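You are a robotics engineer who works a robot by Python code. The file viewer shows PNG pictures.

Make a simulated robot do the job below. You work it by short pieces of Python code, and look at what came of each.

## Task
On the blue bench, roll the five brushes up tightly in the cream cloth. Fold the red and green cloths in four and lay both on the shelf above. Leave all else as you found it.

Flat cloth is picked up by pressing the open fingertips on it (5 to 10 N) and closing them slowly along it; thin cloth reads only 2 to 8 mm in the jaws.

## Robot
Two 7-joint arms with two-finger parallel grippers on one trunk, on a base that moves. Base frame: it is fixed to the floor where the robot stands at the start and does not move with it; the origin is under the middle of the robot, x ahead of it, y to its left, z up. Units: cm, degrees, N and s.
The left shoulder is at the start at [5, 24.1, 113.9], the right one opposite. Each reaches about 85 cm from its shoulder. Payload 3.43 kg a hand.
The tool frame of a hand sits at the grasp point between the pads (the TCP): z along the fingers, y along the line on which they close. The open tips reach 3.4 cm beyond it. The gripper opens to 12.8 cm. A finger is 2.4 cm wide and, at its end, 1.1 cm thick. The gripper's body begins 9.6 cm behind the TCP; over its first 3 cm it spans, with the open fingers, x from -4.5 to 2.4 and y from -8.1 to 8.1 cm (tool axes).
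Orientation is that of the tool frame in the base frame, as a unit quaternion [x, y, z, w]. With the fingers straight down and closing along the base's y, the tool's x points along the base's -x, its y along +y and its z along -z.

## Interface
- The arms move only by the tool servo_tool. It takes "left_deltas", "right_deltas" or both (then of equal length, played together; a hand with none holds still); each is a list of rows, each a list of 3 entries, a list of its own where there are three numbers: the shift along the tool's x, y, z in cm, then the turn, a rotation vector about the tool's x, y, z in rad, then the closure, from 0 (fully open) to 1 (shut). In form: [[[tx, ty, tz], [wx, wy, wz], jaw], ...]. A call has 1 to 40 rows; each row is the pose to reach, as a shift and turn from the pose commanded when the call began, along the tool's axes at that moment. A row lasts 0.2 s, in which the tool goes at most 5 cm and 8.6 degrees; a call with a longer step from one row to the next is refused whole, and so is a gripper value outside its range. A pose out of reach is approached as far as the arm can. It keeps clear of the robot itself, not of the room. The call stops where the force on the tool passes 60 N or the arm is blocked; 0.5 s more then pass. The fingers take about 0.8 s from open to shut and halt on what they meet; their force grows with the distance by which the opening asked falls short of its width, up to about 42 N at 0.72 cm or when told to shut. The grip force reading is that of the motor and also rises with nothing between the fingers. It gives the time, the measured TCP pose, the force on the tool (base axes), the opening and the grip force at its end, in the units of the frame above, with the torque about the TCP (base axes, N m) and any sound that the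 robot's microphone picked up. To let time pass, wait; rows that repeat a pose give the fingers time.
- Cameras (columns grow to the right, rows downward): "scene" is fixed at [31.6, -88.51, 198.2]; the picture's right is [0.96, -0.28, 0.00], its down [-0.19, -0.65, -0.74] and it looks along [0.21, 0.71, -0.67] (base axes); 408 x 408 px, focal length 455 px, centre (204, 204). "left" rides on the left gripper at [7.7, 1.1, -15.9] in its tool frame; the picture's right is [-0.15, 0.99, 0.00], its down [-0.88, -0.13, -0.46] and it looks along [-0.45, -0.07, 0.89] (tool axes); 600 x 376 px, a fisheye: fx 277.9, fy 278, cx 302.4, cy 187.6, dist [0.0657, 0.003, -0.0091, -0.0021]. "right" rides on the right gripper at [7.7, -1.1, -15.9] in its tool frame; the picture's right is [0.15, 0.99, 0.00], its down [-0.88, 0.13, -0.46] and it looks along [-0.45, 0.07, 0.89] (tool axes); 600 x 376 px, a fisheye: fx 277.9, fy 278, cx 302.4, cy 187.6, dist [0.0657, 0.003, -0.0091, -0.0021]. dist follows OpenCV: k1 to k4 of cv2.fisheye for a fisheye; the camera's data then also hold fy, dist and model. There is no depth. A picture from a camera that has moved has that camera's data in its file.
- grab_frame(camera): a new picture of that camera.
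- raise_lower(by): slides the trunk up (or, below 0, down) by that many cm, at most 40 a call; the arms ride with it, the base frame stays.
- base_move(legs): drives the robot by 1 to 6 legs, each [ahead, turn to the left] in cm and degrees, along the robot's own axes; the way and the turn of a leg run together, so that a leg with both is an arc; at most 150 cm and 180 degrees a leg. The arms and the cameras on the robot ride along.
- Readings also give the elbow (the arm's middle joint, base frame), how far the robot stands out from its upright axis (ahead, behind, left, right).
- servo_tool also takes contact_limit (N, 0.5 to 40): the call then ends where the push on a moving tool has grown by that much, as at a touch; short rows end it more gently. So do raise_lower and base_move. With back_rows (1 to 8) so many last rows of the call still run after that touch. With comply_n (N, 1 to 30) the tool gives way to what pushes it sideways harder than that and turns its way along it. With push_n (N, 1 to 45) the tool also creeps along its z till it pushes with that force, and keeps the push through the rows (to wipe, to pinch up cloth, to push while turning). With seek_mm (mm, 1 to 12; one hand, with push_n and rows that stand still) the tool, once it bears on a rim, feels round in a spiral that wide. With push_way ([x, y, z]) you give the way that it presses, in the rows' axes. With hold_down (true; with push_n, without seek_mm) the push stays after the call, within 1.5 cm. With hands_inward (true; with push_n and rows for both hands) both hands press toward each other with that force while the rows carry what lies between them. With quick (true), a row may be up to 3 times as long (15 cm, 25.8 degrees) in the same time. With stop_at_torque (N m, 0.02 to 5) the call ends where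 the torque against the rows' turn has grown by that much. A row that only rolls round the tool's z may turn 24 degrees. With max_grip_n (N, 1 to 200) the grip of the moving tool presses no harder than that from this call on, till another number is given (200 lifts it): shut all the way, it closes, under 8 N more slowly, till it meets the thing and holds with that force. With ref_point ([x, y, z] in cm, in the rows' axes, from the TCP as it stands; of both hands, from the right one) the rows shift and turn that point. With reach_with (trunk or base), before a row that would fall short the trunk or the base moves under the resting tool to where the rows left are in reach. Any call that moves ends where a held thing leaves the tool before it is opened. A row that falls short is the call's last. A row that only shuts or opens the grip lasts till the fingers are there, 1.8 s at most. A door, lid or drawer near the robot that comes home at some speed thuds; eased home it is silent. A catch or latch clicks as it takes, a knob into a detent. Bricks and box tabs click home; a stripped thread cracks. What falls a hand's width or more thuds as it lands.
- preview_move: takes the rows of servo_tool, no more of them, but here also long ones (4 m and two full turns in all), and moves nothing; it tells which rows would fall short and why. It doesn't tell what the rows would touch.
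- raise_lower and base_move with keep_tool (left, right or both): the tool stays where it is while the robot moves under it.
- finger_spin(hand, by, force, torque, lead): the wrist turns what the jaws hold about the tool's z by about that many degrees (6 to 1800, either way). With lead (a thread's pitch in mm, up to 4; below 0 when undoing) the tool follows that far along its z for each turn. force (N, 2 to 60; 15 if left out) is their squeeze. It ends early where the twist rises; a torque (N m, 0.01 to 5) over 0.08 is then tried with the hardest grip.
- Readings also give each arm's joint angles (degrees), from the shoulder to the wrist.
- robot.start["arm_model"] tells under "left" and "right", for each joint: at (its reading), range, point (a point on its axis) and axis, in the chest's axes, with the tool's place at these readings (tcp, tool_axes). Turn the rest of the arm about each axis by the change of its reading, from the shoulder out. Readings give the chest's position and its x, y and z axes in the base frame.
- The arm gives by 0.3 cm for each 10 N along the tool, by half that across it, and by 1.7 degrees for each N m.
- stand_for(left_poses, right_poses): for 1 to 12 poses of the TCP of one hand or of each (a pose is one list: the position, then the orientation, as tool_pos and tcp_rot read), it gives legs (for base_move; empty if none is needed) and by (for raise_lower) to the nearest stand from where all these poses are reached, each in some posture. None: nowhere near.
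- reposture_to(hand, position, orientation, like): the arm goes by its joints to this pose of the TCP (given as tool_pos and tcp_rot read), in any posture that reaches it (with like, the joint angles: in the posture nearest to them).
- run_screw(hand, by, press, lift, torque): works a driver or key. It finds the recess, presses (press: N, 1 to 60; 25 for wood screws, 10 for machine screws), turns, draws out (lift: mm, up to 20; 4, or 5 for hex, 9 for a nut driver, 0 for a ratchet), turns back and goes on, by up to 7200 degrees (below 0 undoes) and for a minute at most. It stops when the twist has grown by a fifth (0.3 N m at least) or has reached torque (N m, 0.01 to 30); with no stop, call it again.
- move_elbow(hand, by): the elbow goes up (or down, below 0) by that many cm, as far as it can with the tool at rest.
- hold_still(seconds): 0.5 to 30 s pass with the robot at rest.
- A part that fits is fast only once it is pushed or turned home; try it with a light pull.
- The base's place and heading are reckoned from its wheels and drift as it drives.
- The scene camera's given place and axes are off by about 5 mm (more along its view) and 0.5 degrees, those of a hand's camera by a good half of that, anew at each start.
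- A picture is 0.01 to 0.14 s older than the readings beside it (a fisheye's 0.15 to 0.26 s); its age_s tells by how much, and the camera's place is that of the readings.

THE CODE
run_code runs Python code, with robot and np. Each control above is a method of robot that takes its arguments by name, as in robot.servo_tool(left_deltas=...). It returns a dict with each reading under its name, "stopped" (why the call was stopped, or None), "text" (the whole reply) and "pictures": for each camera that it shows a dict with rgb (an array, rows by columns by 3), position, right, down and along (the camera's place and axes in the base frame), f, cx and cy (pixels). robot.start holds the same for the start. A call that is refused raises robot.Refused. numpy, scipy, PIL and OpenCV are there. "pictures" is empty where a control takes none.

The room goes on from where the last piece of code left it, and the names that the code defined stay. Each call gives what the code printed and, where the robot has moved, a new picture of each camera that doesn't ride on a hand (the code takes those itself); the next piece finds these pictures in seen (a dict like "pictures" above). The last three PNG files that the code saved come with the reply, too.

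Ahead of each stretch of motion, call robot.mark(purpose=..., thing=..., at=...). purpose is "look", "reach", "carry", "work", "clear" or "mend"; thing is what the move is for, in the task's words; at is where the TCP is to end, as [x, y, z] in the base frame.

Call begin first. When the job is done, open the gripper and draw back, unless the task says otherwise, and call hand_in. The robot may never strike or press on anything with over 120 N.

Request:
begin()

```text
The code runs in /workdir/runs/start0.
t: 0.0
left_tool_pos: [34.39, 14.42, 133.94]
left_tcp_rot: [-0.001, 1.0, -0.002, 0.002]
left_wrist_force: [0.0, 0.0, 0.0]
left_torque: [0.0, 0.0, 0.0]
left_opening: 12.81
left_grip_force: 0.0
left_joint angles: [165.8, 15.3, -128.3, 65.7, -22.9, 115.2, -139.9]
left_elbow: [13.59, 30.8, 143.0]
right_tool_pos: [35.53, -11.09, 129.82]
right_tcp_rot: [-0.001, 1.0, 0.0, 0.0]
right_wrist_force: [0.0, 0.0, 0.0]
right_torque: [0.0, 0.0, 0.0]
right_opening: 12.81
right_grip_force: 0.0
right_joint angles: [161.0, 15.7, -122.3, 72.4, -25.8, 108.5, -133.1]
right_elbow: [15.9, -30.9, 142.2]
trunk travel left (down, up): [-31.0, 9.1]
robot x, y, heading: [-0.01, 0.03, -0.1]
stands out: [40.0, 28.0, 38.0, 38.0]
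chest position: [-0.0, 0.0, 113.91]
chest axes: [[1.0, 0.0, 0.0], [0.0, 1.0, 0.0], [0.0, 0.0, 1.0]]
at 0 s; pictures: scene
```

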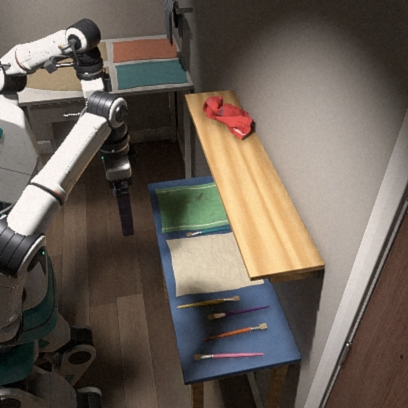

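```python
from PIL import Image
import cv2, json
print(robot.start.keys())
for k,v in robot.start.items():
    if k not in ('pictures','text'): print(k, v)
def save(p,name,scale=1):
    im=Image.fromarray(p['rgb'])
    if scale!=1: im=im.resize((int(im.width*scale),int(im.height*scale)),Image.LANCZOS)
    im.save(name)
P={}
for c in ['scene','left','right']:
    r=robot.grab_frame(camera=c)
    P[c]=r['pictures'][c]
    print(c,{k:v for k,v in P[c].items() if k!='rgb'})
save(P['scene'],'s.png',3); save(P['left'],'l.png',2); save(P['right'],'r.png',2)
```

```text
dict_keys(['stopped', 'text', 't', 'left_tool_pos', 'left_tcp_rot', 'left_wrist_force', 'left_torque', 'left_opening', 'left_grip_force', 'left_joint angles', 'left_elbow', 'right_tool_pos', 'right_tcp_rot', 'right_wrist_force', 'right_torque', 'right_opening', 'right_grip_force', 'right_joint angles', 'right_elbow', 'trunk travel left (down, up)', 'robot x, y, heading', 'stands out', 'chest position', 'chest axes', 'pictures', 'arm_model'])
stopped None
t 0.0
left_tool_pos [34.39, 14.42, 133.94]
left_tcp_rot [-0.001, 1.0, -0.002, 0.002]
left_wrist_force [0.0, 0.0, 0.0]
left_torque [0.0, 0.0, 0.0]
left_opening 12.81
left_grip_force 0.0
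left_joint angles [165.8, 15.3, -128.3, 65.7, -22.9, 115.2, -139.9]
left_elbow [13.59, 30.8, 143.0]
right_tool_pos [35.53, -11.09, 129.82]
right_tcp_rot [-0.001, 1.0, 0.0, 0.0]
right_wrist_force [0.0, 0.0, 0.0]
right_torque [0.0, 0.0, 0.0]
right_opening 12.81
right_grip_force 0.0
right_joint angles [161.0, 15.7, -122.3, 72.4, -25.8, 108.5, -133.1]
right_elbow [15.9, -30.9, 142.2]
trunk travel left (down, up) [-31.0, 9.1]
robot x, y, heading [-0.01, 0.03, -0.1]
stands out [40.0, 28.0, 38.0, 38.0]
chest position [-0.0, 0.0, 113.91]
chest axes [[1.0, 0.0, 0.0], [0.0, 1.0, 0.0], [0.0, 0.0, 1.0]]
arm_model {'left': {'at': [165.79, 15.34, -128.32, 65.69, -22.93, 115.16, -139.89], 'range': [[-66.0, 170.0], [-23.0, 147.0], [-147.0, 147.0], [2.0, 144.0], [-164.0, 164.0], [-115.0, 115.0], [-172.0, 172.0]], 'point': [[5.0, 17.67, 0.0], [5.0, 24.11, 0.0], [7.2, 26.58, 8.69], [13.64, 30.8, 29.08], [20.18, 26.33, 34.87], [34.29, 14.49, 43.63], [34.31, 14.47, 38.13]], 'axis': [[0.0, -1.0, 0.0], [-0.9694, 0.0, 0.2455], [-0.2368, -0.2645, -0.9349], [0.7203, 0.598, -0.3516], [-0.6917, 0.5806, -0.4295], [0.6428, 0.766, 0.0003], [-0.0039, 0.0029, 1.0]], 'slides': [False, False, False, False, False, False, False], 'tcp': [34.38, 14.42, 20.03], 'tool_axes': [[-1.0, -0.0019, -0.0039], [-0.0019, 1.0, -0.0029], [0.0039, -0.0029, -1.0]]}, 'right': {'at': [161.02, 15.7, -122.25, 72.37, -25.78, 108.47, -133.06], 'range': [[-66.0, 170.0], [-23.0, 147.0], [-147.0, 147.0], [2.0, 144.0], [-164.0, 164.0], [-115.0, 115.0], [-172.0, 172.0]], 'point': [[5.0, -17.68, 0.0], [5.0, -24.12, 0.0], [7.91, -26.63, 8.47], [15.86, -30.88, 28.31], [22.32, -25.22, 33.05], [35.51, -11.07, 39.51], [35.52, -11.07, 34.01]], 'axis': [[0.0, -1.0, 0.0], [0.9456, 0.0, -0.3252], [0.3131, -0.2706, 0.9103], [-0.7527, 0.5138, 0.4116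], [0.6467, 0.6939, 0.3166], [-0.7313, 0.682, -0.001], [0.0005, -0.0008, -1.0]], 'slides': [False, False, False, False, False, False, False], 'tcp': [35.53, -11.09, 15.91], 'tool_axes': [[-1.0, -0.001, -0.0005], [-0.001, 1.0, -0.0008], [0.0005, -0.0008, -1.0]]}}
scene {'position': array([ 31.6 , -88.51, 198.2 ]), 'right': array([ 0.9599, -0.2802,  0.    ]), 'down': array([-0.189 , -0.6475, -0.7382]), 'along': array([ 0.2069,  0.7087, -0.6745]), 'f': 455.4, 'cx': 204.0, 'cy': 204.0, 'age_s': 0.069}
left {'position': array([ 26.64,  15.66, 149.79]), 'right': array([ 0.1455,  0.9893, -0.0016]), 'down': array([ 0.8786, -0.1285,  0.46  ]), 'along': array([ 0.4548, -0.0685, -0.8879]), 'f': 277.9, 'cx': 302.4, 'cy': 187.6, 'fy': 278.0, 'dist': array([ 0.0657,  0.003 , -0.0091, -0.0021]), 'model': 'fisheye', 'age_s': 0.209}
right {'position': array([ 27.82, -12.27, 145.77]), 'right': array([-1.463e-01,  9.893e-01, -5.000e-04]), 'down': array([0.8801, 0.1304, 0.4566]), 'along': array([ 0.4517,  0.0663, -0.8897]), 'f': 277.9, 'cx': 302.4, 'cy': 187.6, 'fy': 278.0, 'dist': array([ 0.0657,  0.003 , -0.0091, -0.0021]), 'model': 'fisheye', 'age_s': 0.164}
at 0 s; pictures: s.png, l.png, r.png
```

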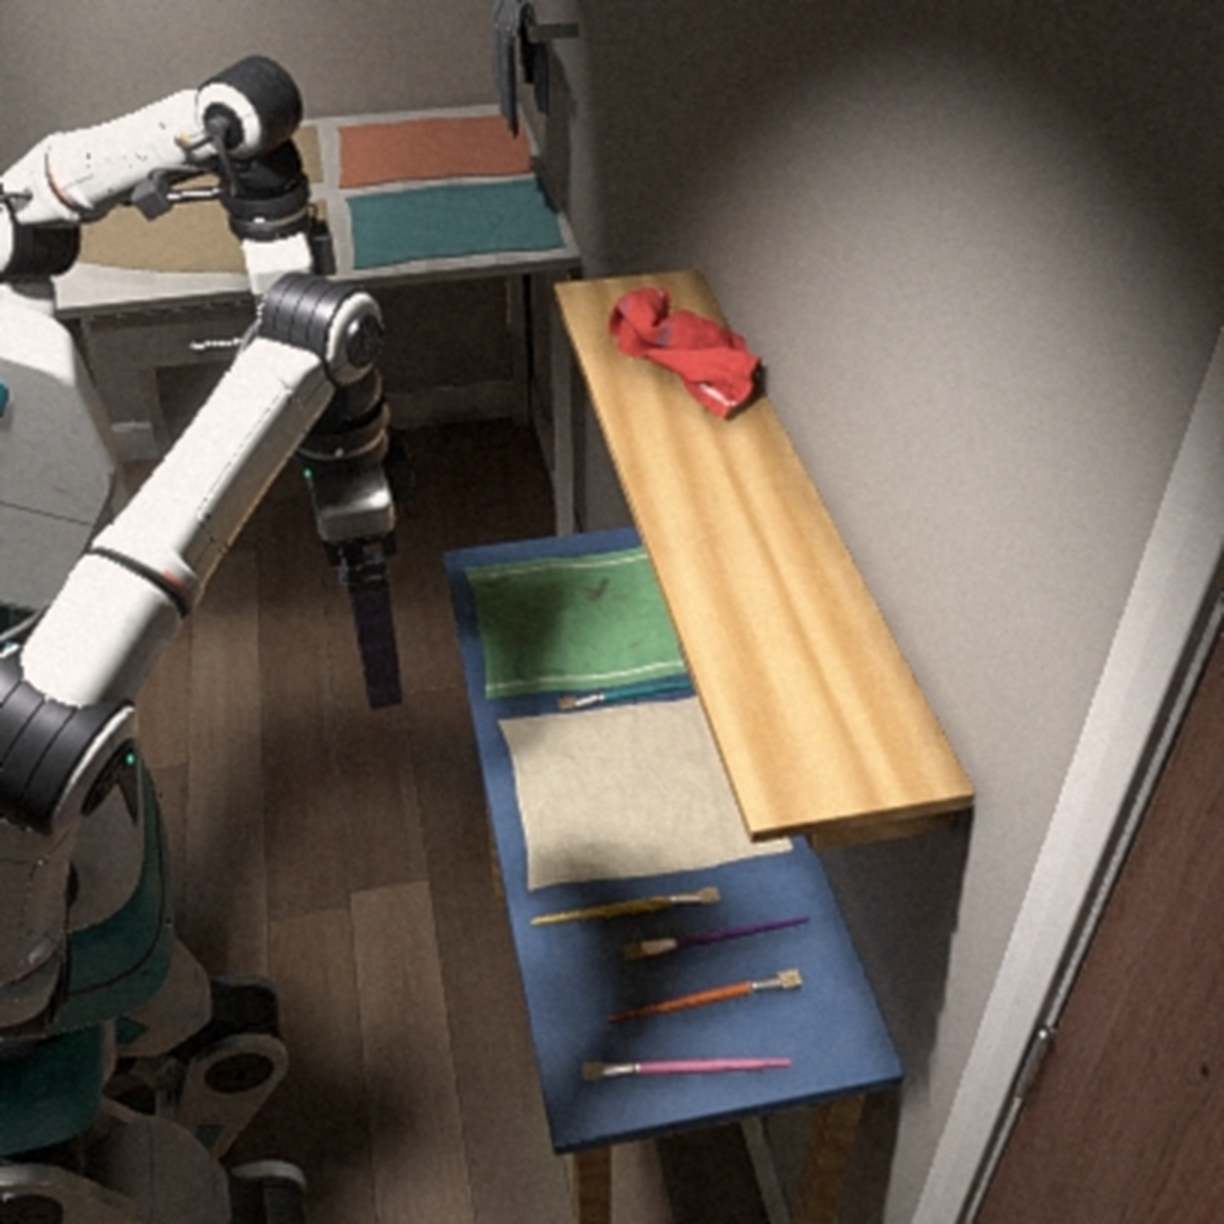

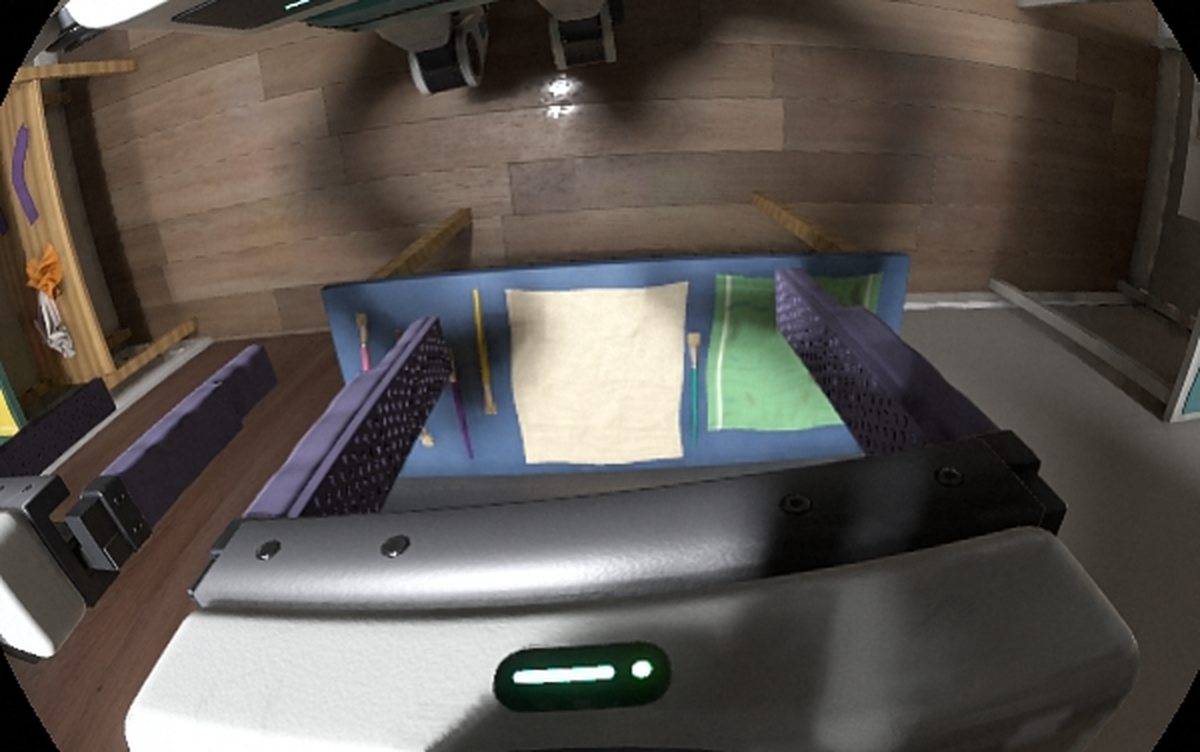

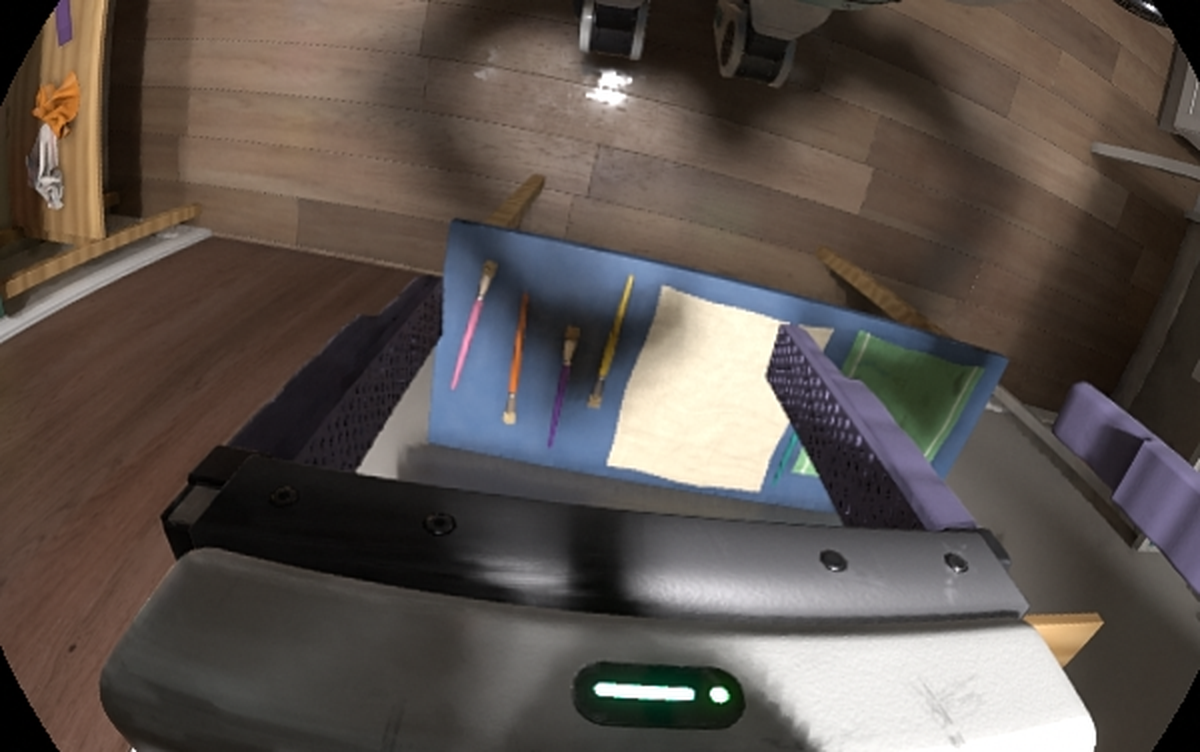

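```python
from scipy.spatial.transform import Rotation as Rot
np.set_printoptions(precision=2,suppress=True,linewidth=150)
def ray(p,u,v):
    x=(u-p['cx'])/p['f']; y=(v-p['cy'])/p.get('fy',p['f'])
    if p.get('model')=='fisheye':
        td=np.hypot(x,y); th=td; k=p['dist']
        for i in range(20):
            f=th*(1+k[0]*th**2+k[1]*th**4+k[2]*th**6+k[3]*th**8)-td
            df=1+3*k[0]*th**2+5*k[1]*th**4+7*k[2]*th**6+9*k[3]*th**8
            th-=f/df
        s=np.sin(th)/max(td,1e-9); d=np.array([x*s,y*s,np.cos(th)])
    else: d=np.array([x,y,1.])
    D=d[0]*np.array(p['right'])+d[1]*np.array(p['down'])+d[2]*np.array(p['along'])
    return np.array(p['position'],float),D/np.linalg.norm(D)
def proj(p,X):
    X=np.atleast_2d(np.array(X,float))-p['position']
    x=X@p['right'];y=X@p['down'];z=X@p['along']
    if p.get('model')=='fisheye':
        r=np.hypot(x,y); th=np.arctan2(r,z);k=p['dist']
        td=th*(1+k[0]*th**2+k[1]*th**4+k[2]*th**6+k[3]*th**8)
        u=p['cx']+p['f']*td*x/np.maximum(r,1e-9); v=p['cy']+p['fy']*td*y/np.maximum(r,1e-9)
    else:
        u=p['cx']+p['f']*x/z; v=p['cy']+p['f']*y/z
    return np.stack([u,v],-1)
def onz(p,u,v,z):
    o,d=ray(p,u,v); return o+d*(z-o[2])/d[2]
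def tri(*obs):
    A=np.zeros((3,3));b=np.zeros(3);R=[]
    for p,u,v in obs:
        o,d=ray(p,u,v);M=np.eye(3)-np.outer(d,d);A+=M;b+=M@o;R.append((o,M))
    X=np.linalg.solve(A,b)
    return X,[round(float(np.linalg.norm(M@(X-o))),2) for o,M in R]
S,L,R_=P['scene'],P['left'],P['right']
def s3(u,v): return (S,u/3-.33,v/3-.33)
def l2(u,v): return (L,u/2-.25,v/2-.25)
def r2(u,v): return (R_,u/2-.25,v/2-.25)
print('bench near right',tri(s3(555,1146),l2(323,288),r2(453,221)))
print('bench near left',tri(s3(445,551),l2(908,254),r2(1007,356)))
print('bench far right',tri(s3(902,1076),r2(429,441)))
print('cream near right',tri(s3(530,890),l2(506,290),r2(663,286)))
print('cream near left',tri(s3(499,720),l2(688,282),r2(833,329)))
print('cream far right',tri(s3(793,850),l2(526,463),r2(608,464)))
print('cream far left',tri(l2(682,457),r2(760,491)))
print('green near right',tri(s3(487,698),l2(717,275),r2(860,331)))
print('green near left',tri(s3(465,569),l2(882,273),r2(984,367)))
print('green far right',tri(l2(707,430),r2(793,472)))
print('shelf near left',tri(s3(556,284),r2(1102,614)))
```

```text
bench near right (array([ 43.64, -29.33,  76.52]), [0.36, 0.17, 0.34])
bench near left (array([49.83, 55.07, 78.46]), [0.47, 0.41, 0.77])
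bench far right (array([ 77.11, -32.15,  77.42]), [0.33, 0.33])
cream near right (array([48.21, -1.61, 77.81]), [0.5, 0.31, 0.31])
cream near left (array([50.37, 22.97, 78.31]), [0.44, 0.48, 0.38])
cream far right (array([76.76, -4.71, 78.21]), [0.23, 0.22, 0.05])
cream far left (array([79.09, 20.06, 78.29]), [0.24, 0.24])
green near right (array([49.86, 26.98, 78.39]), [0.52, 0.48, 0.32])
green near left (array([52.  , 50.79, 78.74]), [0.42, 0.58, 0.51])
green far right (array([74.68, 24.3 , 78.31]), [0.15, 0.15])
shelf near left (array([ 66.81,  55.68, 115.73]), [0.67, 0.67])
at 0 s; pictures: none, as the robot has not moved
```

```python
def topview(p,z,xr=(35,95),yr=(-40,65),s=10,grid=True):
    # image: up = +x, left = +y
    xs=np.arange(xr[1],xr[0],-1/s); ys=np.arange(yr[1],yr[0],-1/s)
    X,Y=np.meshgrid(xs,ys,indexing='ij')
    pts=np.stack([X.ravel(),Y.ravel(),np.full(X.size,z)],-1)
    uv=proj(p,pts).astype(np.float32).reshape(X.shape+(2,))
    im=cv2.remap(p['rgb'],uv[...,0],uv[...,1],cv2.INTER_CUBIC)
    if grid:
        ov=im.copy()
        for x in range(int(np.ceil(xr[0]/5)*5),int(xr[1])+1,5):
            r=int((xr[1]-x)*s); cv2.line(ov,(0,r),(im.shape[1],r),(255,255,255),1)
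        for y in range(int(np.ceil(yr[0]/5)*5),int(yr[1])+1,5):
            c=int((yr[1]-y)*s); cv2.line(ov,(c,0),(c,im.shape[0]),(255,255,255),1)
        im=cv2.addWeighted(ov,0.25,im,0.75,0)
        for x in range(int(np.ceil(xr[0]/5)*5),int(xr[1])+1,5):
            r=int((xr[1]-x)*s); cv2.putText(im,str(x),(2,r+4),0,0.45,(255,255,0),1)
        for y in range(int(np.ceil(yr[0]/5)*5),int(yr[1])+1,5):
            c=int((yr[1]-y)*s); cv2.putText(im,str(y),(c-10,12),0,0.45,(255,255,0),1)
    return im
def sv(im,n): Image.fromarray(im).save(n)
for n,(u,v) in dict(nl=(556,284),fl=(698,271),nr=(752,834),fr=(973,795)).items():
    for z in (113,116,119,122): print(n,z,onz(*s3(u,v),z))
sv(topview(S,78,s=12),'ts.png');sv(topview(L,78,s=12),'tl.png');sv(topview(R_,78,s=12),'tr.png')
```

```text
nl 113 [ 68.03  61.79 113.  ]
nl 116 [ 66.74  56.5  116.  ]
nl 119 [ 65.46  51.21 119.  ]
nl 122 [ 64.18  45.92 122.  ]
fl 113 [ 86.22  59.96 113.  ]
fl 116 [ 84.3   54.73 116.  ]
fl 119 [ 82.37  49.5  119.  ]
fl 122 [ 80.45  44.27 122.  ]
nr 113 [ 61.   -26.76 113.  ]
nr 116 [ 59.97 -28.93 116.  ]
nr 119 [ 58.93 -31.1  119.  ]
nr 122 [ 57.9  -33.28 122.  ]
fr 113 [ 79.52 -28.03 113.  ]
fr 116 [ 77.83 -30.16 116.  ]
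fr 119 [ 76.14 -32.29 119.  ]
fr 122 [ 74.46 -34.42 122.  ]
at 0 s; pictures: ts.png, tl.png, tr.png
```

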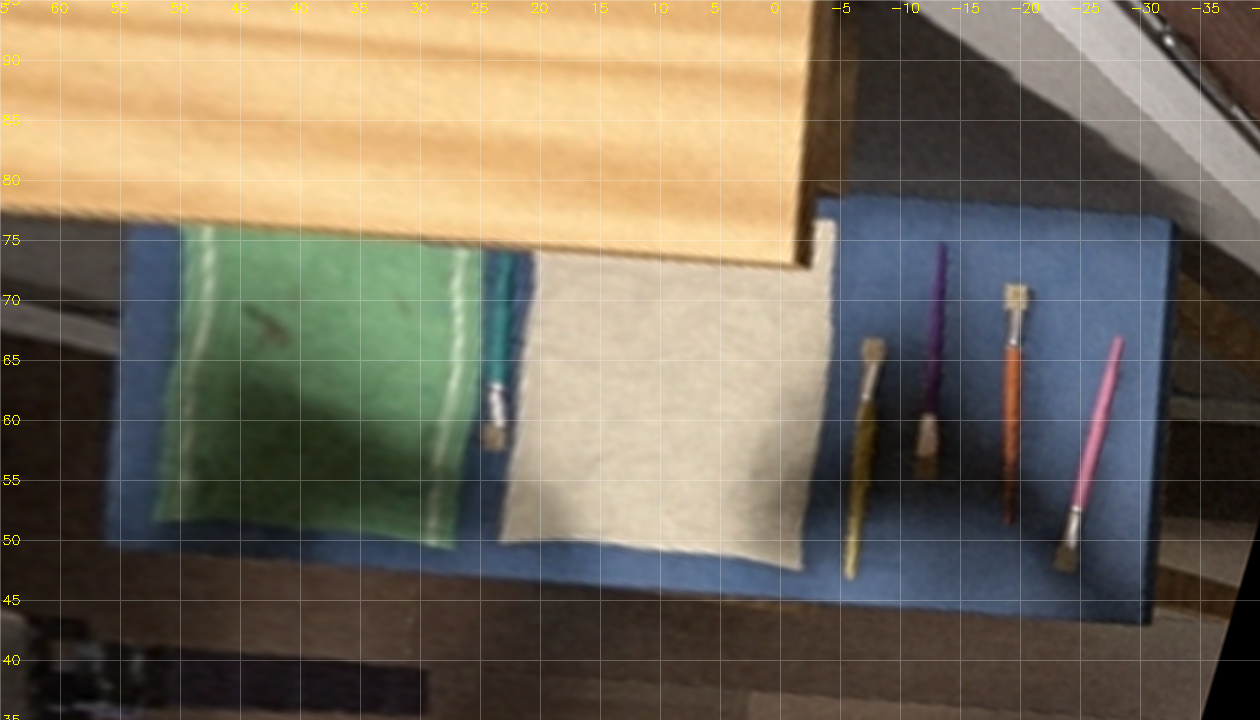

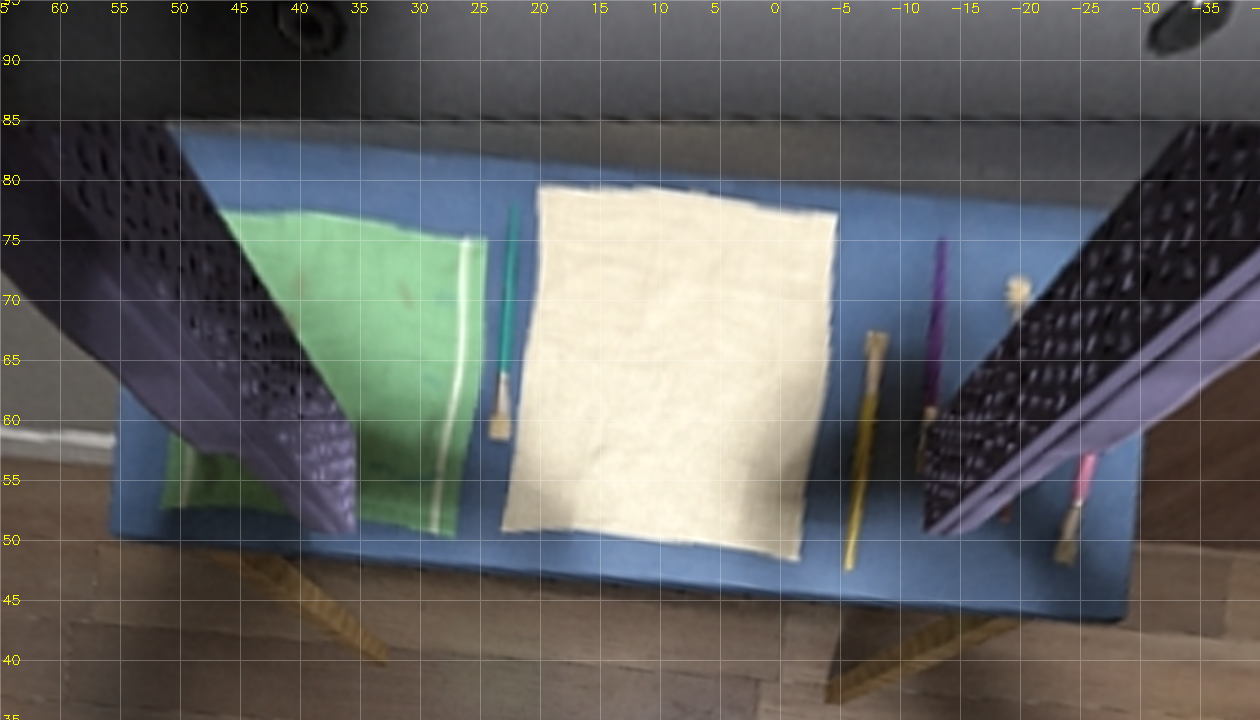

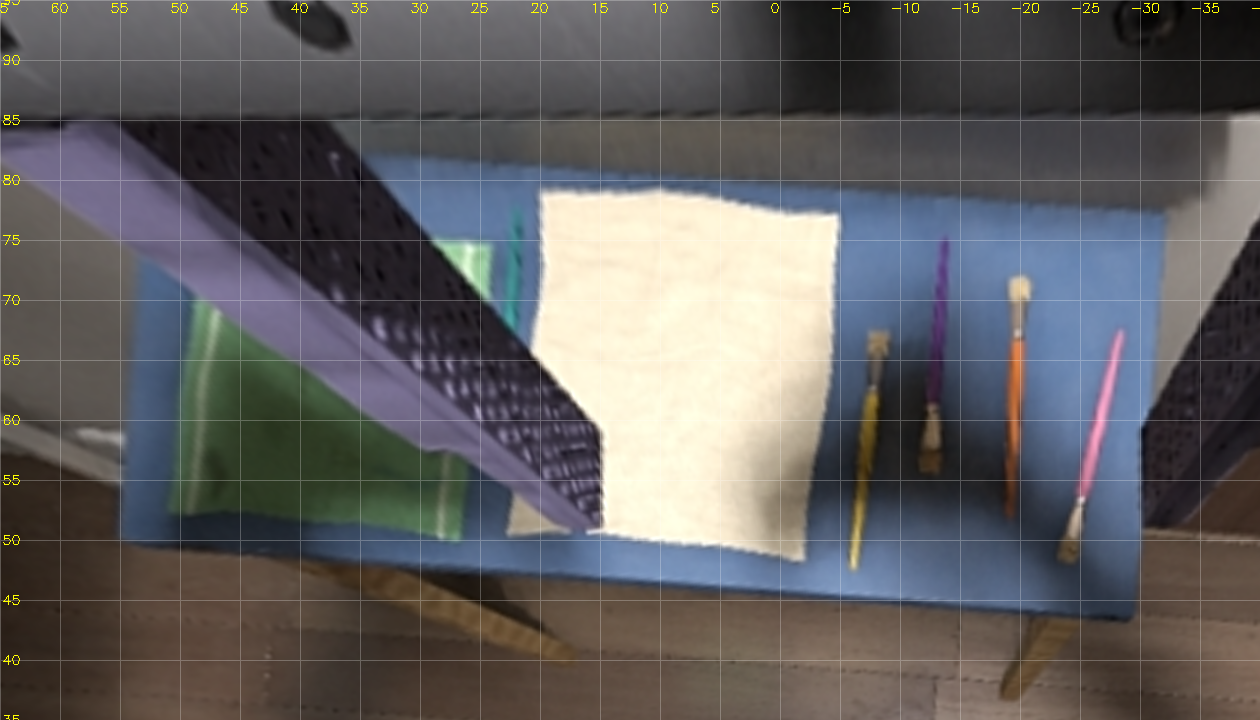

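```python
import time
def grab(c,n=1):
    ps=[robot.grab_frame(camera=c)['pictures'][c] for i in range(n)]
    p=dict(ps[-1]); p['rgb']=np.mean([q['rgb'].astype(float) for q in ps],0).round().astype(np.uint8); return p
t0=time.time(); S=grab('scene',4); print(time.time()-t0)
def crop(p,box,s,gam=1.0):
    im=Image.fromarray((255*(p['rgb']/255.)**gam).astype(np.uint8)).crop(box); return np.array(im.resize((int(im.width*s),int(im.height*s)),Image.BICUBIC))
sv(crop(S,(235,245,345,315),10,0.7),'a.png'); sv(crop(S,(180,80,270,150),12),'b.png')
TH=np.radians(4.5); ZB=78.0
RB=Rot.from_euler('z',-TH); OB=RB.apply([45.75,0,0])+[0,0,ZB]
def W(p): return RB.apply(np.array(p,float))+OB      # bench (u,v,h) -> base
def B(p): return RB.inv().apply(np.array(p,float)-OB)
def bview(p,h=0,ur=(-5,40),vr=(-30,62),s=13,step=5,gam=1.0):
    us=np.arange(ur[1],ur[0],-1/s); vs=np.arange(vr[1],vr[0],-1/s)
    U,V=np.meshgrid(us,vs,indexing='ij')
    pts=W(np.stack([U.ravel(),V.ravel(),np.full(U.size,h)],-1))
    uv=proj(p,pts).astype(np.float32).reshape(U.shape+(2,))
    im=cv2.remap((255*(p['rgb']/255.)**gam).astype(np.uint8),uv[...,0],uv[...,1],cv2.INTER_CUBIC)
    ov=im.copy()
    U_=range(int(np.ceil(ur[0]/step)*step),int(ur[1])+1,step); V_=range(int(np.ceil(vr[0]/step)*step),int(vr[1])+1,step)
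    for x in U_: r=int(round((ur[1]-x)*s)); cv2.line(ov,(0,r),(im.shape[1],r),(0,0,0),1)
    for y in V_: c=int(round((vr[1]-y)*s)); cv2.line(ov,(c,0),(c,im.shape[0]),(0,0,0),1)
    im=cv2.addWeighted(ov,0.3,im,0.7,0)
    for x in U_: r=int((ur[1]-x)*s); cv2.putText(im,str(x),(2,r+4),0,0.45,(255,255,0),1)
    for y in V_: c=int((vr[1]-y)*s); cv2.putText(im,str(y),(c-10,12),0,0.45,(255,255,0),1)
    return im
R_=grab('right',3); L=grab('left',3)
sv(np.vstack([bview(R_,0.3,vr=(-30,35),ur=(-3,36),s=17),bview(L,0.3,vr=(-3,62),ur=(-3,36),s=17)]),'c.png')
for n,(u,v) in dict(nl=(556,284),fl=(698,271),nr=(752,834),fr=(973,795)).items(): print(n,B(onz(*s3(u,v),116)))
```

```text
0.7510032653808594
nl [16.35 61.56 38.  ]
fl [33.99 61.17 38.  ]
nr [ 16.3  -24.14  38.  ]
fr [ 34.21 -23.96  38.  ]
at 0 s; pictures: a.png, b.png, c.png
```

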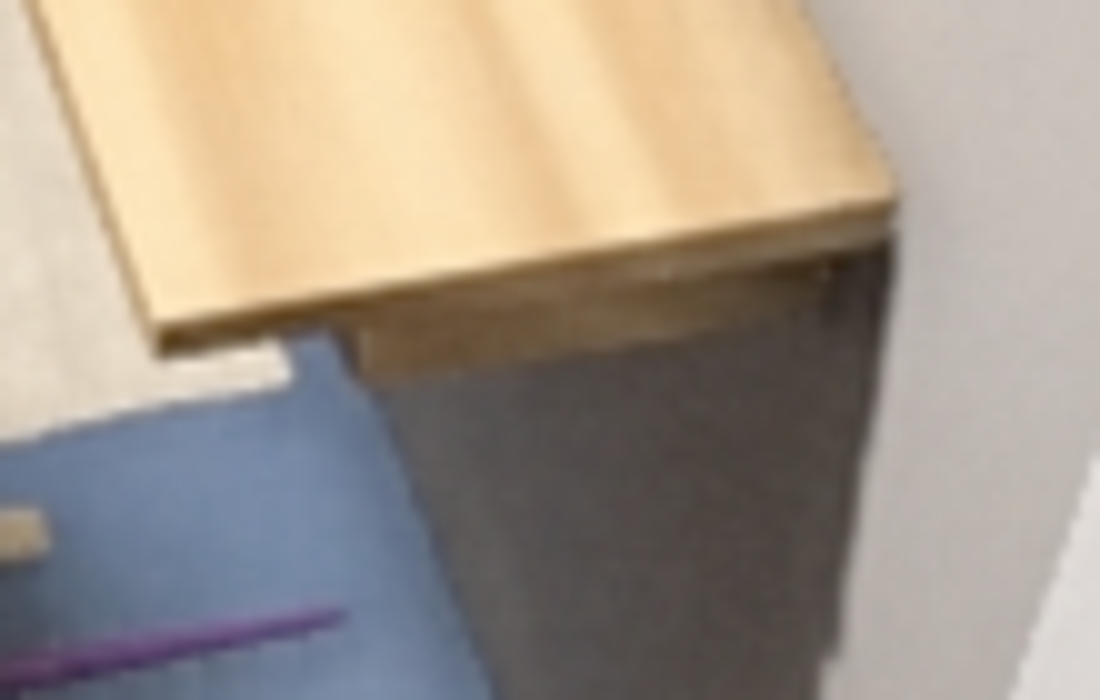

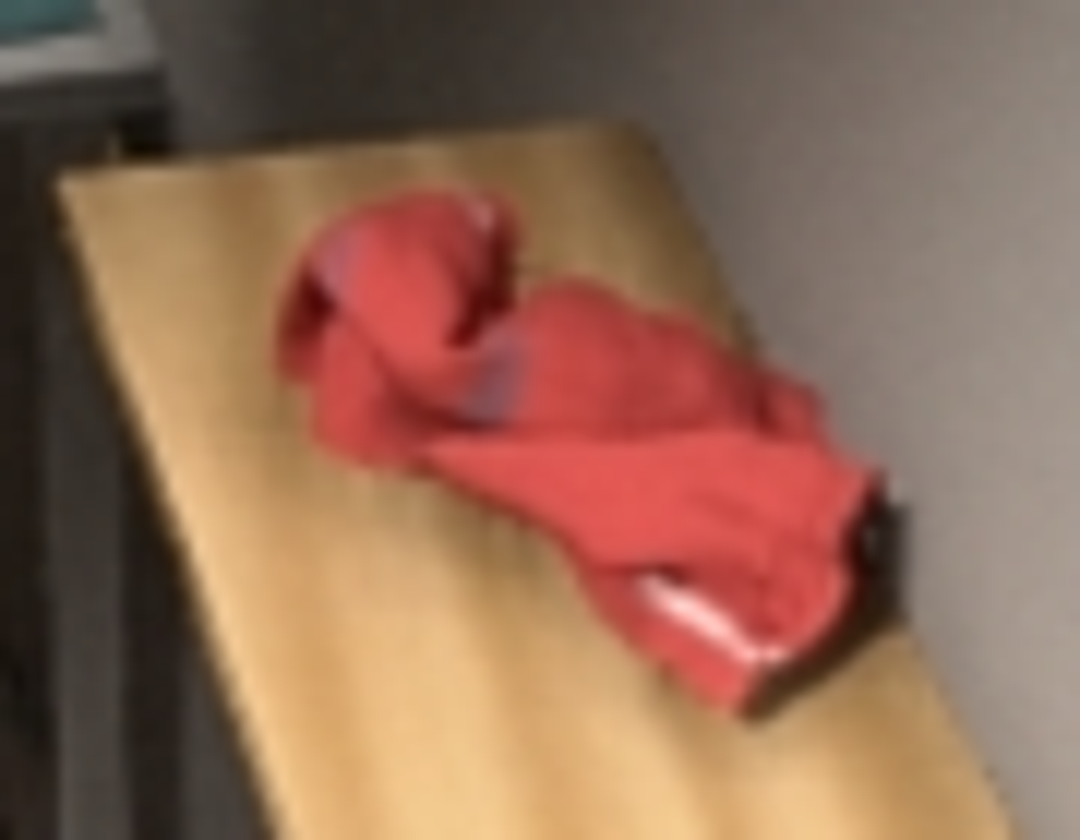

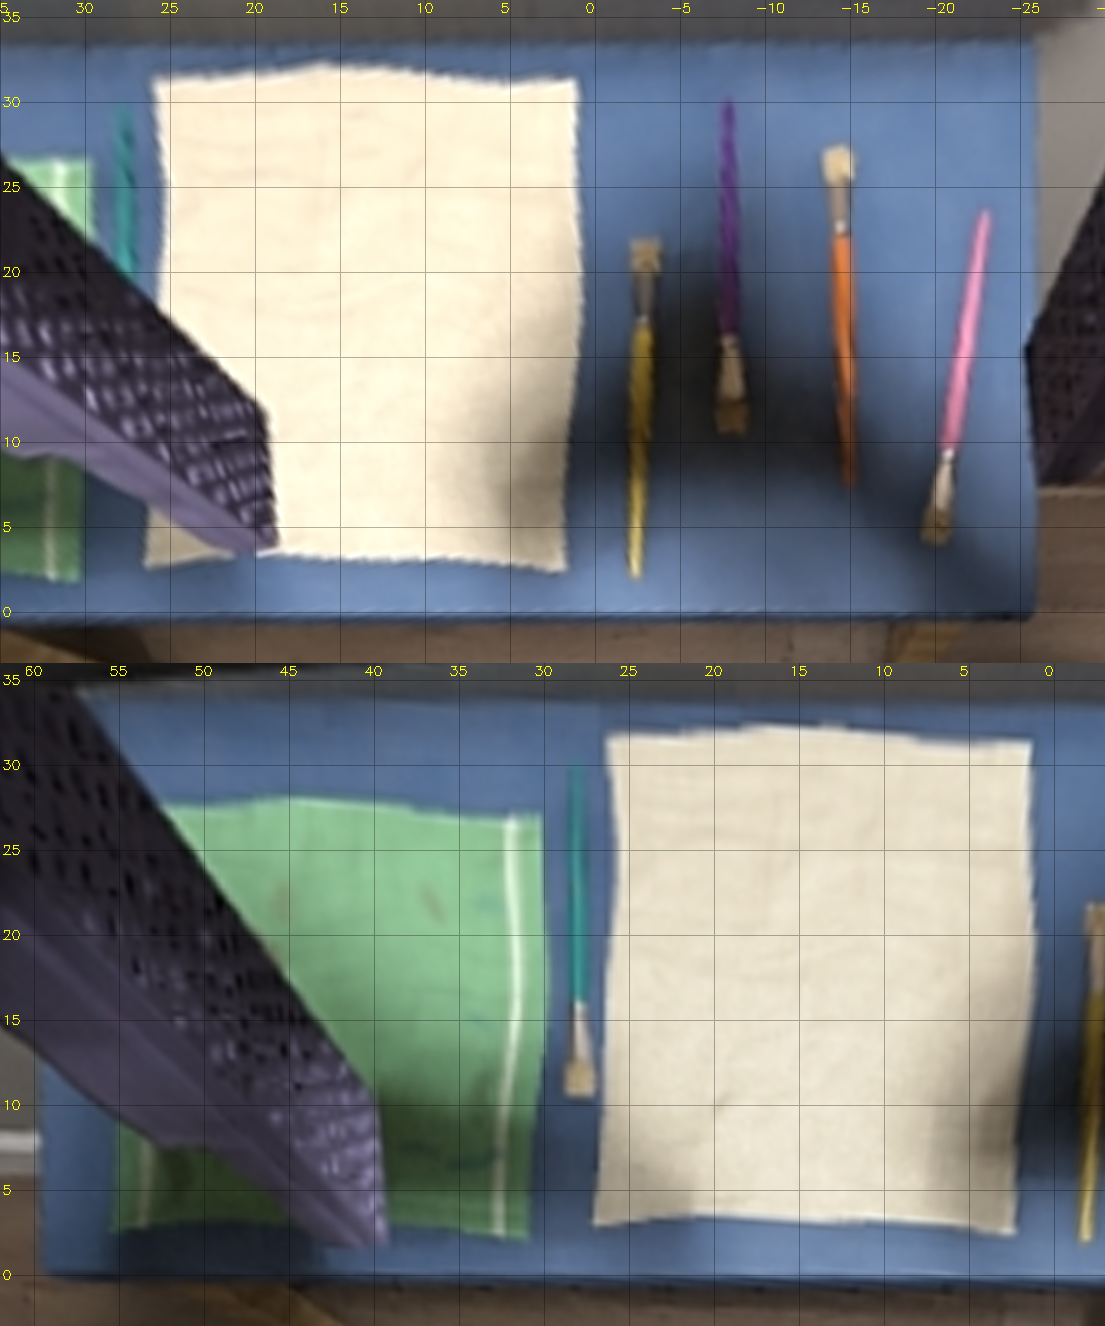

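```python
from scipy.interpolate import PchipInterpolator
from scipy.spatial.transform import Slerp
from scipy.optimize import least_squares
last=dict(robot.start)
R0=Rot.from_quat([0,1,0,0]); TIP=3.4
def ori(yaw=0,back=0,side=0):
    # bench-frame orientation: yaw about vertical first, then wrist leans to the left by side, then toward the robot by back
    return Rot.from_euler('y',-back,degrees=True)*Rot.from_euler('x',-side,degrees=True)*Rot.from_euler('z',yaw,degrees=True)*R0
def pose(h,r=None):
    r=r or last
    R=Rot.from_quat(r[h+'_tcp_rot']); p=np.array(r[h+'_tool_pos'])
    return B(p+R.apply([0,0,TIP])), RB.inv()*R
def tcpW(p,R): return W(np.array(p,float)-R.apply([0,0,TIP]))
JAW={'left':0.,'right':0.}
def jw(op): return float(np.clip(1-op/12.8,0,1))
def plan(ways,vmax=3.6,wmax=7.0,n=None,ease=True,hold=0):
    # ways: hand -> list of (tip, R, closure); same count for both hands
    K=len(next(iter(ways.values())))
    full={h:[(*pose(h),JAW[h])]+[(np.array(p,float),R,j) for p,R,j in w] for h,w in ways.items()}
    cost=[]
    for k in range(K):
        c=0.3
        for h,w in full.items():
            c=max(c,np.linalg.norm(tcpW(*w[k+1][:2])-tcpW(*w[k][:2]))/vmax,np.degrees((w[k][1].inv()*w[k+1][1]).magnitude())/wmax)
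        cost.append(c)
    s=np.r_[0,np.cumsum(cost)]
    N=n or int(np.ceil(s[-1]*1.0+ (2 if ease else 0)))
    while True:
        t=np.arange(N+1)/N
        if ease and N>2:
            vel=np.minimum(1,np.minimum(np.arange(N)+0.6,N-np.arange(N)-0.6)/2.2); t=np.r_[0,np.cumsum(vel)]/vel.sum()
        ss=np.clip(t*s[-1],0,s[-1]); out={}; ok=True
        for h,w in full.items():
            Pp=PchipInterpolator(s,np.array([x[0] for x in w]))(ss); Rs=Slerp(s,Rot.concatenate([x[1] for x in w]))(ss); J=np.interp(ss,s,[x[2] for x in w])
            T=np.array([tcpW(Pp[i],Rs[i]) for i in range(N+1)])
            if np.linalg.norm(np.diff(T,axis=0),axis=1).max()>4.8 or np.degrees((Rs[:-1].inv()*Rs[1:]).magnitude()).max()>8.3: ok=False
            out[h]=[(Pp[i],Rs[i],J[i]) for i in range(1,N+1)]+[(Pp[N],Rs[N],J[N])]*hold
        if ok: return out
        N+=1
def rows(h,seq):
    p0=np.array(last[h+'_tool_pos']); Q0=Rot.from_quat(last[h+'_tcp_rot'])
    return [[Q0.inv().apply(tcpW(p,R)-p0).tolist(),(Q0.inv()*RB*R).as_rotvec().tolist(),float(np.clip(j,0,1))] for p,R,j in seq]
def status(r=None):
    r=r or last
    print('t',r['t'],'stopped',r['stopped'],'chest',r['chest position'], [l for l in r['text'].split('\n') if 'sound' in l.lower() or 'heard' in l.lower()])
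    for h in ('left','right'):
        p,R=pose(h,r); print(' ',h,'tip',p,'z',R.apply([0,0,1]),'F',r[h+'_wrist_force'],'op',r[h+'_opening'],'g',r[h+'_grip_force'],'elb',B(r[h+'_elbow']).round(0),'q',np.round(r[h+'_joint angles']).astype(int))
def run(seqs,show=True,**kw):
    global last
    N=len(next(iter(seqs.values())))
    for a in range(0,N,40):
        t0=time.time()
        r=robot.servo_tool(**{h+'_deltas':rows(h,s[a:a+40]) for h,s in seqs.items()},**kw); last=r
        for h,s in seqs.items(): JAW[h]=s[a:a+40][-1][2]
        if r['stopped']: break
    if show: print('rows',N,'wall',round(time.time()-t0,1)); status()
    return r
def prev(seqs):
    r=robot.preview_move(**{h+'_deltas':rows(h,s[:40]) for h,s in seqs.items()}); print(r['text'])
def mark(purpose,thing,h,seqs):
    p,R,_=seqs[h][-1]; robot.mark(purpose=purpose,thing=thing,at=[round(float(x),1) for x in tcpW(p,R)])
AM=robot.start['arm_model']
def fk(h,q):
    m=AM[h]; R=Rot.identity(); t=np.zeros(3); pts=[]
    for i in range(7):
        p=np.array(m['point'][i]); a=np.array(m['axis'][i]); pts.append(R.apply(p)+t)
        Ri=Rot.from_rotvec(a/np.linalg.norm(a)*np.radians(q[i]-m['at'][i])); t=R.apply(p-Ri.apply(p))+t; R=R*Ri
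    return R.apply(m['tcp'])+t, R*Rot.from_matrix(np.array(m['tool_axes']).T), np.array(pts)
for uv in [(440,92),(590,66)]: print(onz(*l2(*uv),5))
for uv in [(612,56),(760,84)]: print(onz(*r2(*uv),5))
print(onz(*l2(465,212),0),onz(*l2(757,197),0))
status()
```

```text
[ 15.52 -24.88   5.  ]
[16.24 13.17  5.  ]
[ 15.15 -12.62   5.  ]
[15.16 23.71  5.  ]
[ 48.04 -26.47   0.  ] [55.34 52.76  0.  ]
t 0.0 stopped None chest [-0.0, 0.0, 113.91] []
  left tip [-12.58  17.06  52.54] z [ 0. -0. -1.] F [0.0, 0.0, 0.0] op 12.81 g 0.0 elb [-35.  32.  65.] q [ 166   15 -128   66  -23  115 -140]
  right tip [-9.46 -8.27 48.42] z [ 0.  0. -1.] F [0.0, 0.0, 0.0] op 12.81 g 0.0 elb [-27. -30.  64.] q [ 161   16 -122   72  -26  108 -133]
at 0 s; pictures: none, as the robot has not moved
```

```python
robot.mark(purpose='reach',thing='brushes',at=[46,0,130])
t0=time.time()
last=robot.base_move(legs=[[3,60],[12.5,0],[3,-64.5]])
print(last['text'],time.time()-t0); status()
R_=grab('right',2); L=grab('left',2)
sv(np.vstack([bview(R_,0.3,vr=(-30,35),ur=(-3,36),s=17),bview(L,0.3,vr=(-3,62),ur=(-3,36),s=17)]),'c.png')
```

```text
t: 6.9
left_tool_pos: [46.97, 24.26, 133.89]
left_tcp_rot: [0.045, 0.999, -0.002, 0.002]
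left_wrist_force: [0.0, -1.5, 0.8]
left_torque: [0.05, -0.1, -0.15]
left_opening: 12.81
left_grip_force: 0.0
left_joint angles: [165.7, 15.5, -128.1, 65.9, -23.1, 115.1, -139.7]
left_elbow: [27.91, 42.6, 143.0]
right_tool_pos: [45.78, -1.26, 129.79]
right_tcp_rot: [0.046, 0.999, -0.001, 0.0]
right_wrist_force: [0.0, -0.1, 0.6]
right_torque: [-0.1, -0.07, 0.03]
right_opening: 12.81
right_grip_force: 0.1
right_joint angles: [160.9, 15.8, -122.0, 72.4, -25.9, 108.5, -132.9]
right_elbow: [24.4, -19.2, 142.2]
trunk travel left (down, up): [-31.0, 9.1]
robot x, y, heading: [11.41, 12.55, -5.2]
stands out: [40.0, 28.0, 38.0, 38.0]
chest position: [11.41, 13.09, 113.91]
chest axes: [[0.9957, -0.0931, -0.0002], [0.0931, 0.9957, 0.0], [0.0002, 0.0, 1.0]] 3.3757052421569824
t 6.9 stopped None chest [11.41, 13.09, 113.91] []
  left tip [-0.81 27.86 52.49] z [ 0. -0. -1.] F [0.0, -1.5, 0.8] op 12.81 g 0.0 elb [-21.  45.  65.] q [ 166   16 -128   66  -23  115 -140]
  right tip [-0.01  2.33 48.39] z [ 0. -0. -1.] F [0.0, -0.1, 0.6] op 12.81 g 0.1 elb [-20. -17.  64.] q [ 161   16 -122   72  -26  108 -133]
at 7 s; pictures: scene, c.png
```

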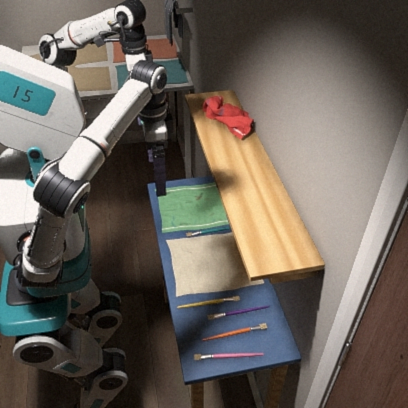

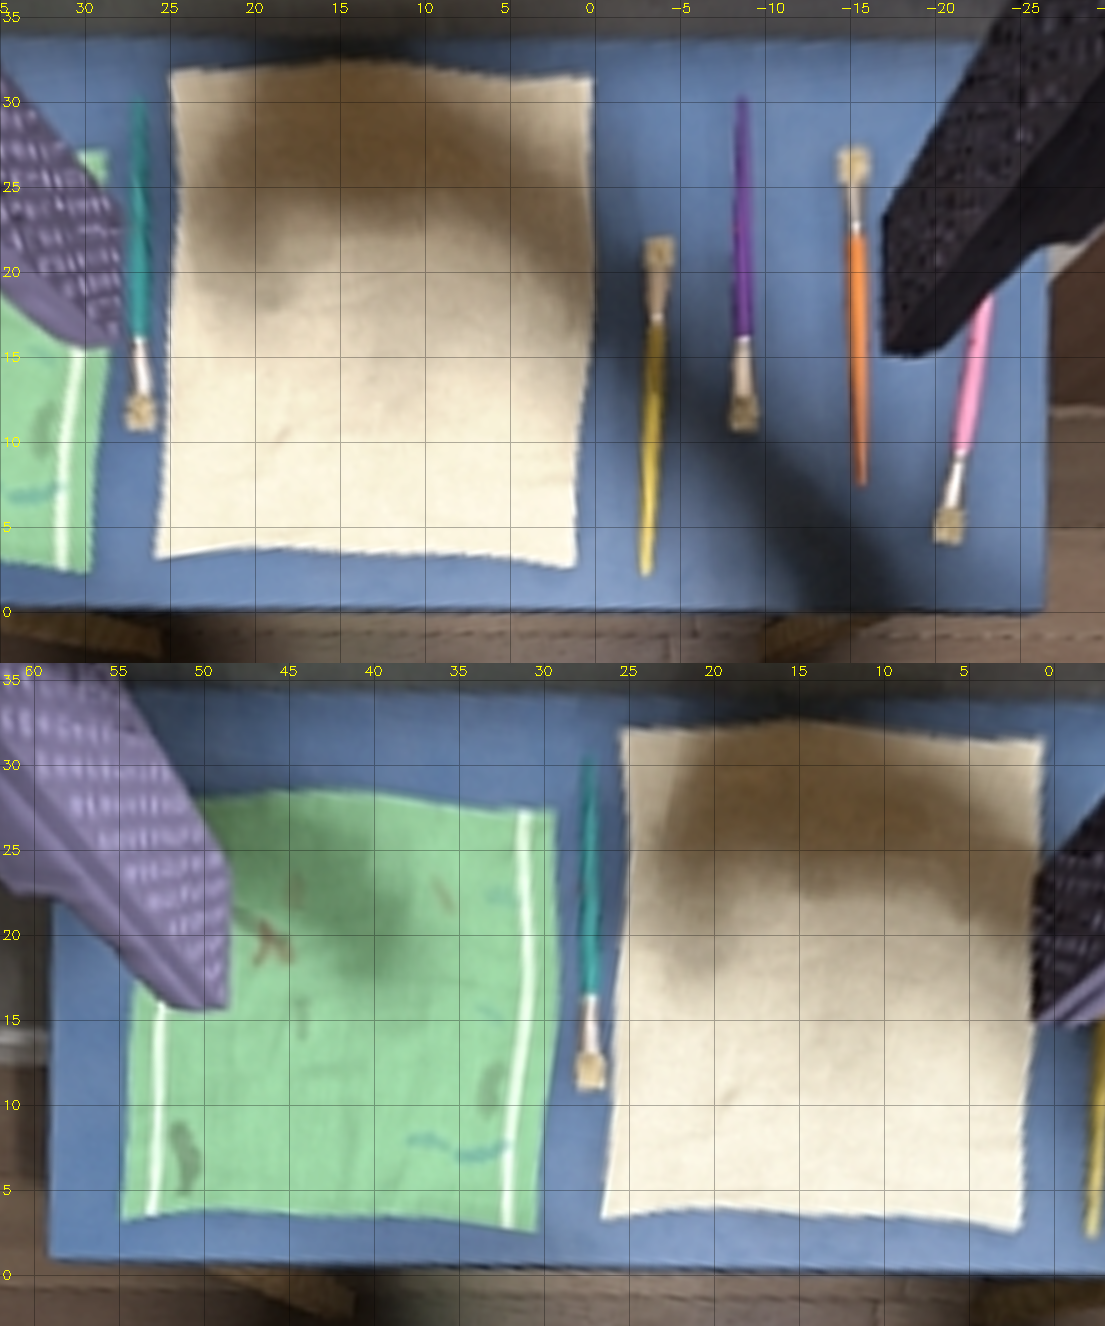

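```python
sq=plan({'left':[((6,27.5,22),ori(0,15),jw(6)),((17.5,27.2,6),ori(0,18),jw(3))],
         'right':[((5,-1.5,22),ori(0,10),jw(6)),((13,-3.5,6),ori(0,12),jw(3))]})
prev(sq)
```

```text
every row is in reach
at 7 s; pictures: scene
```

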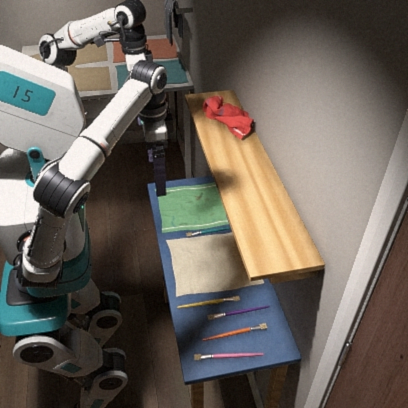

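```python
mark('reach','brushes','left',sq); run(sq)
R_=grab('right',2); L=grab('left',2)
sv(np.vstack([crop(L,(0,0,600,376),1.8),crop(R_,(0,0,600,376),1.8)]),'a.png')
sv(np.hstack([bview(L,0.5,vr=(17,37),ur=(0,34),s=28,step=2),bview(R_,0.5,vr=(-22,6),ur=(0,34),s=28,step=2)]),'c.png')
```

```text
rows 17 wall 2.2
t 10.8 stopped None chest [11.4, 13.09, 113.96] []
  left tip [17.52 27.24  5.99] z [ 0.31 -0.   -0.95] F [-1.8, -0.9, 1.1] op 3.15 g 0.0 elb [-3. 51. 45.] q [ 112   28 -126  103  -95   56 -104]
  right tip [13.03 -3.49  5.93] z [ 0.21 -0.   -0.98] F [-1.2, 0.2, 0.8] op 3.11 g 0.0 elb [ -6. -27.  45.] q [ 113   34 -126  108  -90   59 -110]
at 11 s; pictures: scene, a.png, c.png
```

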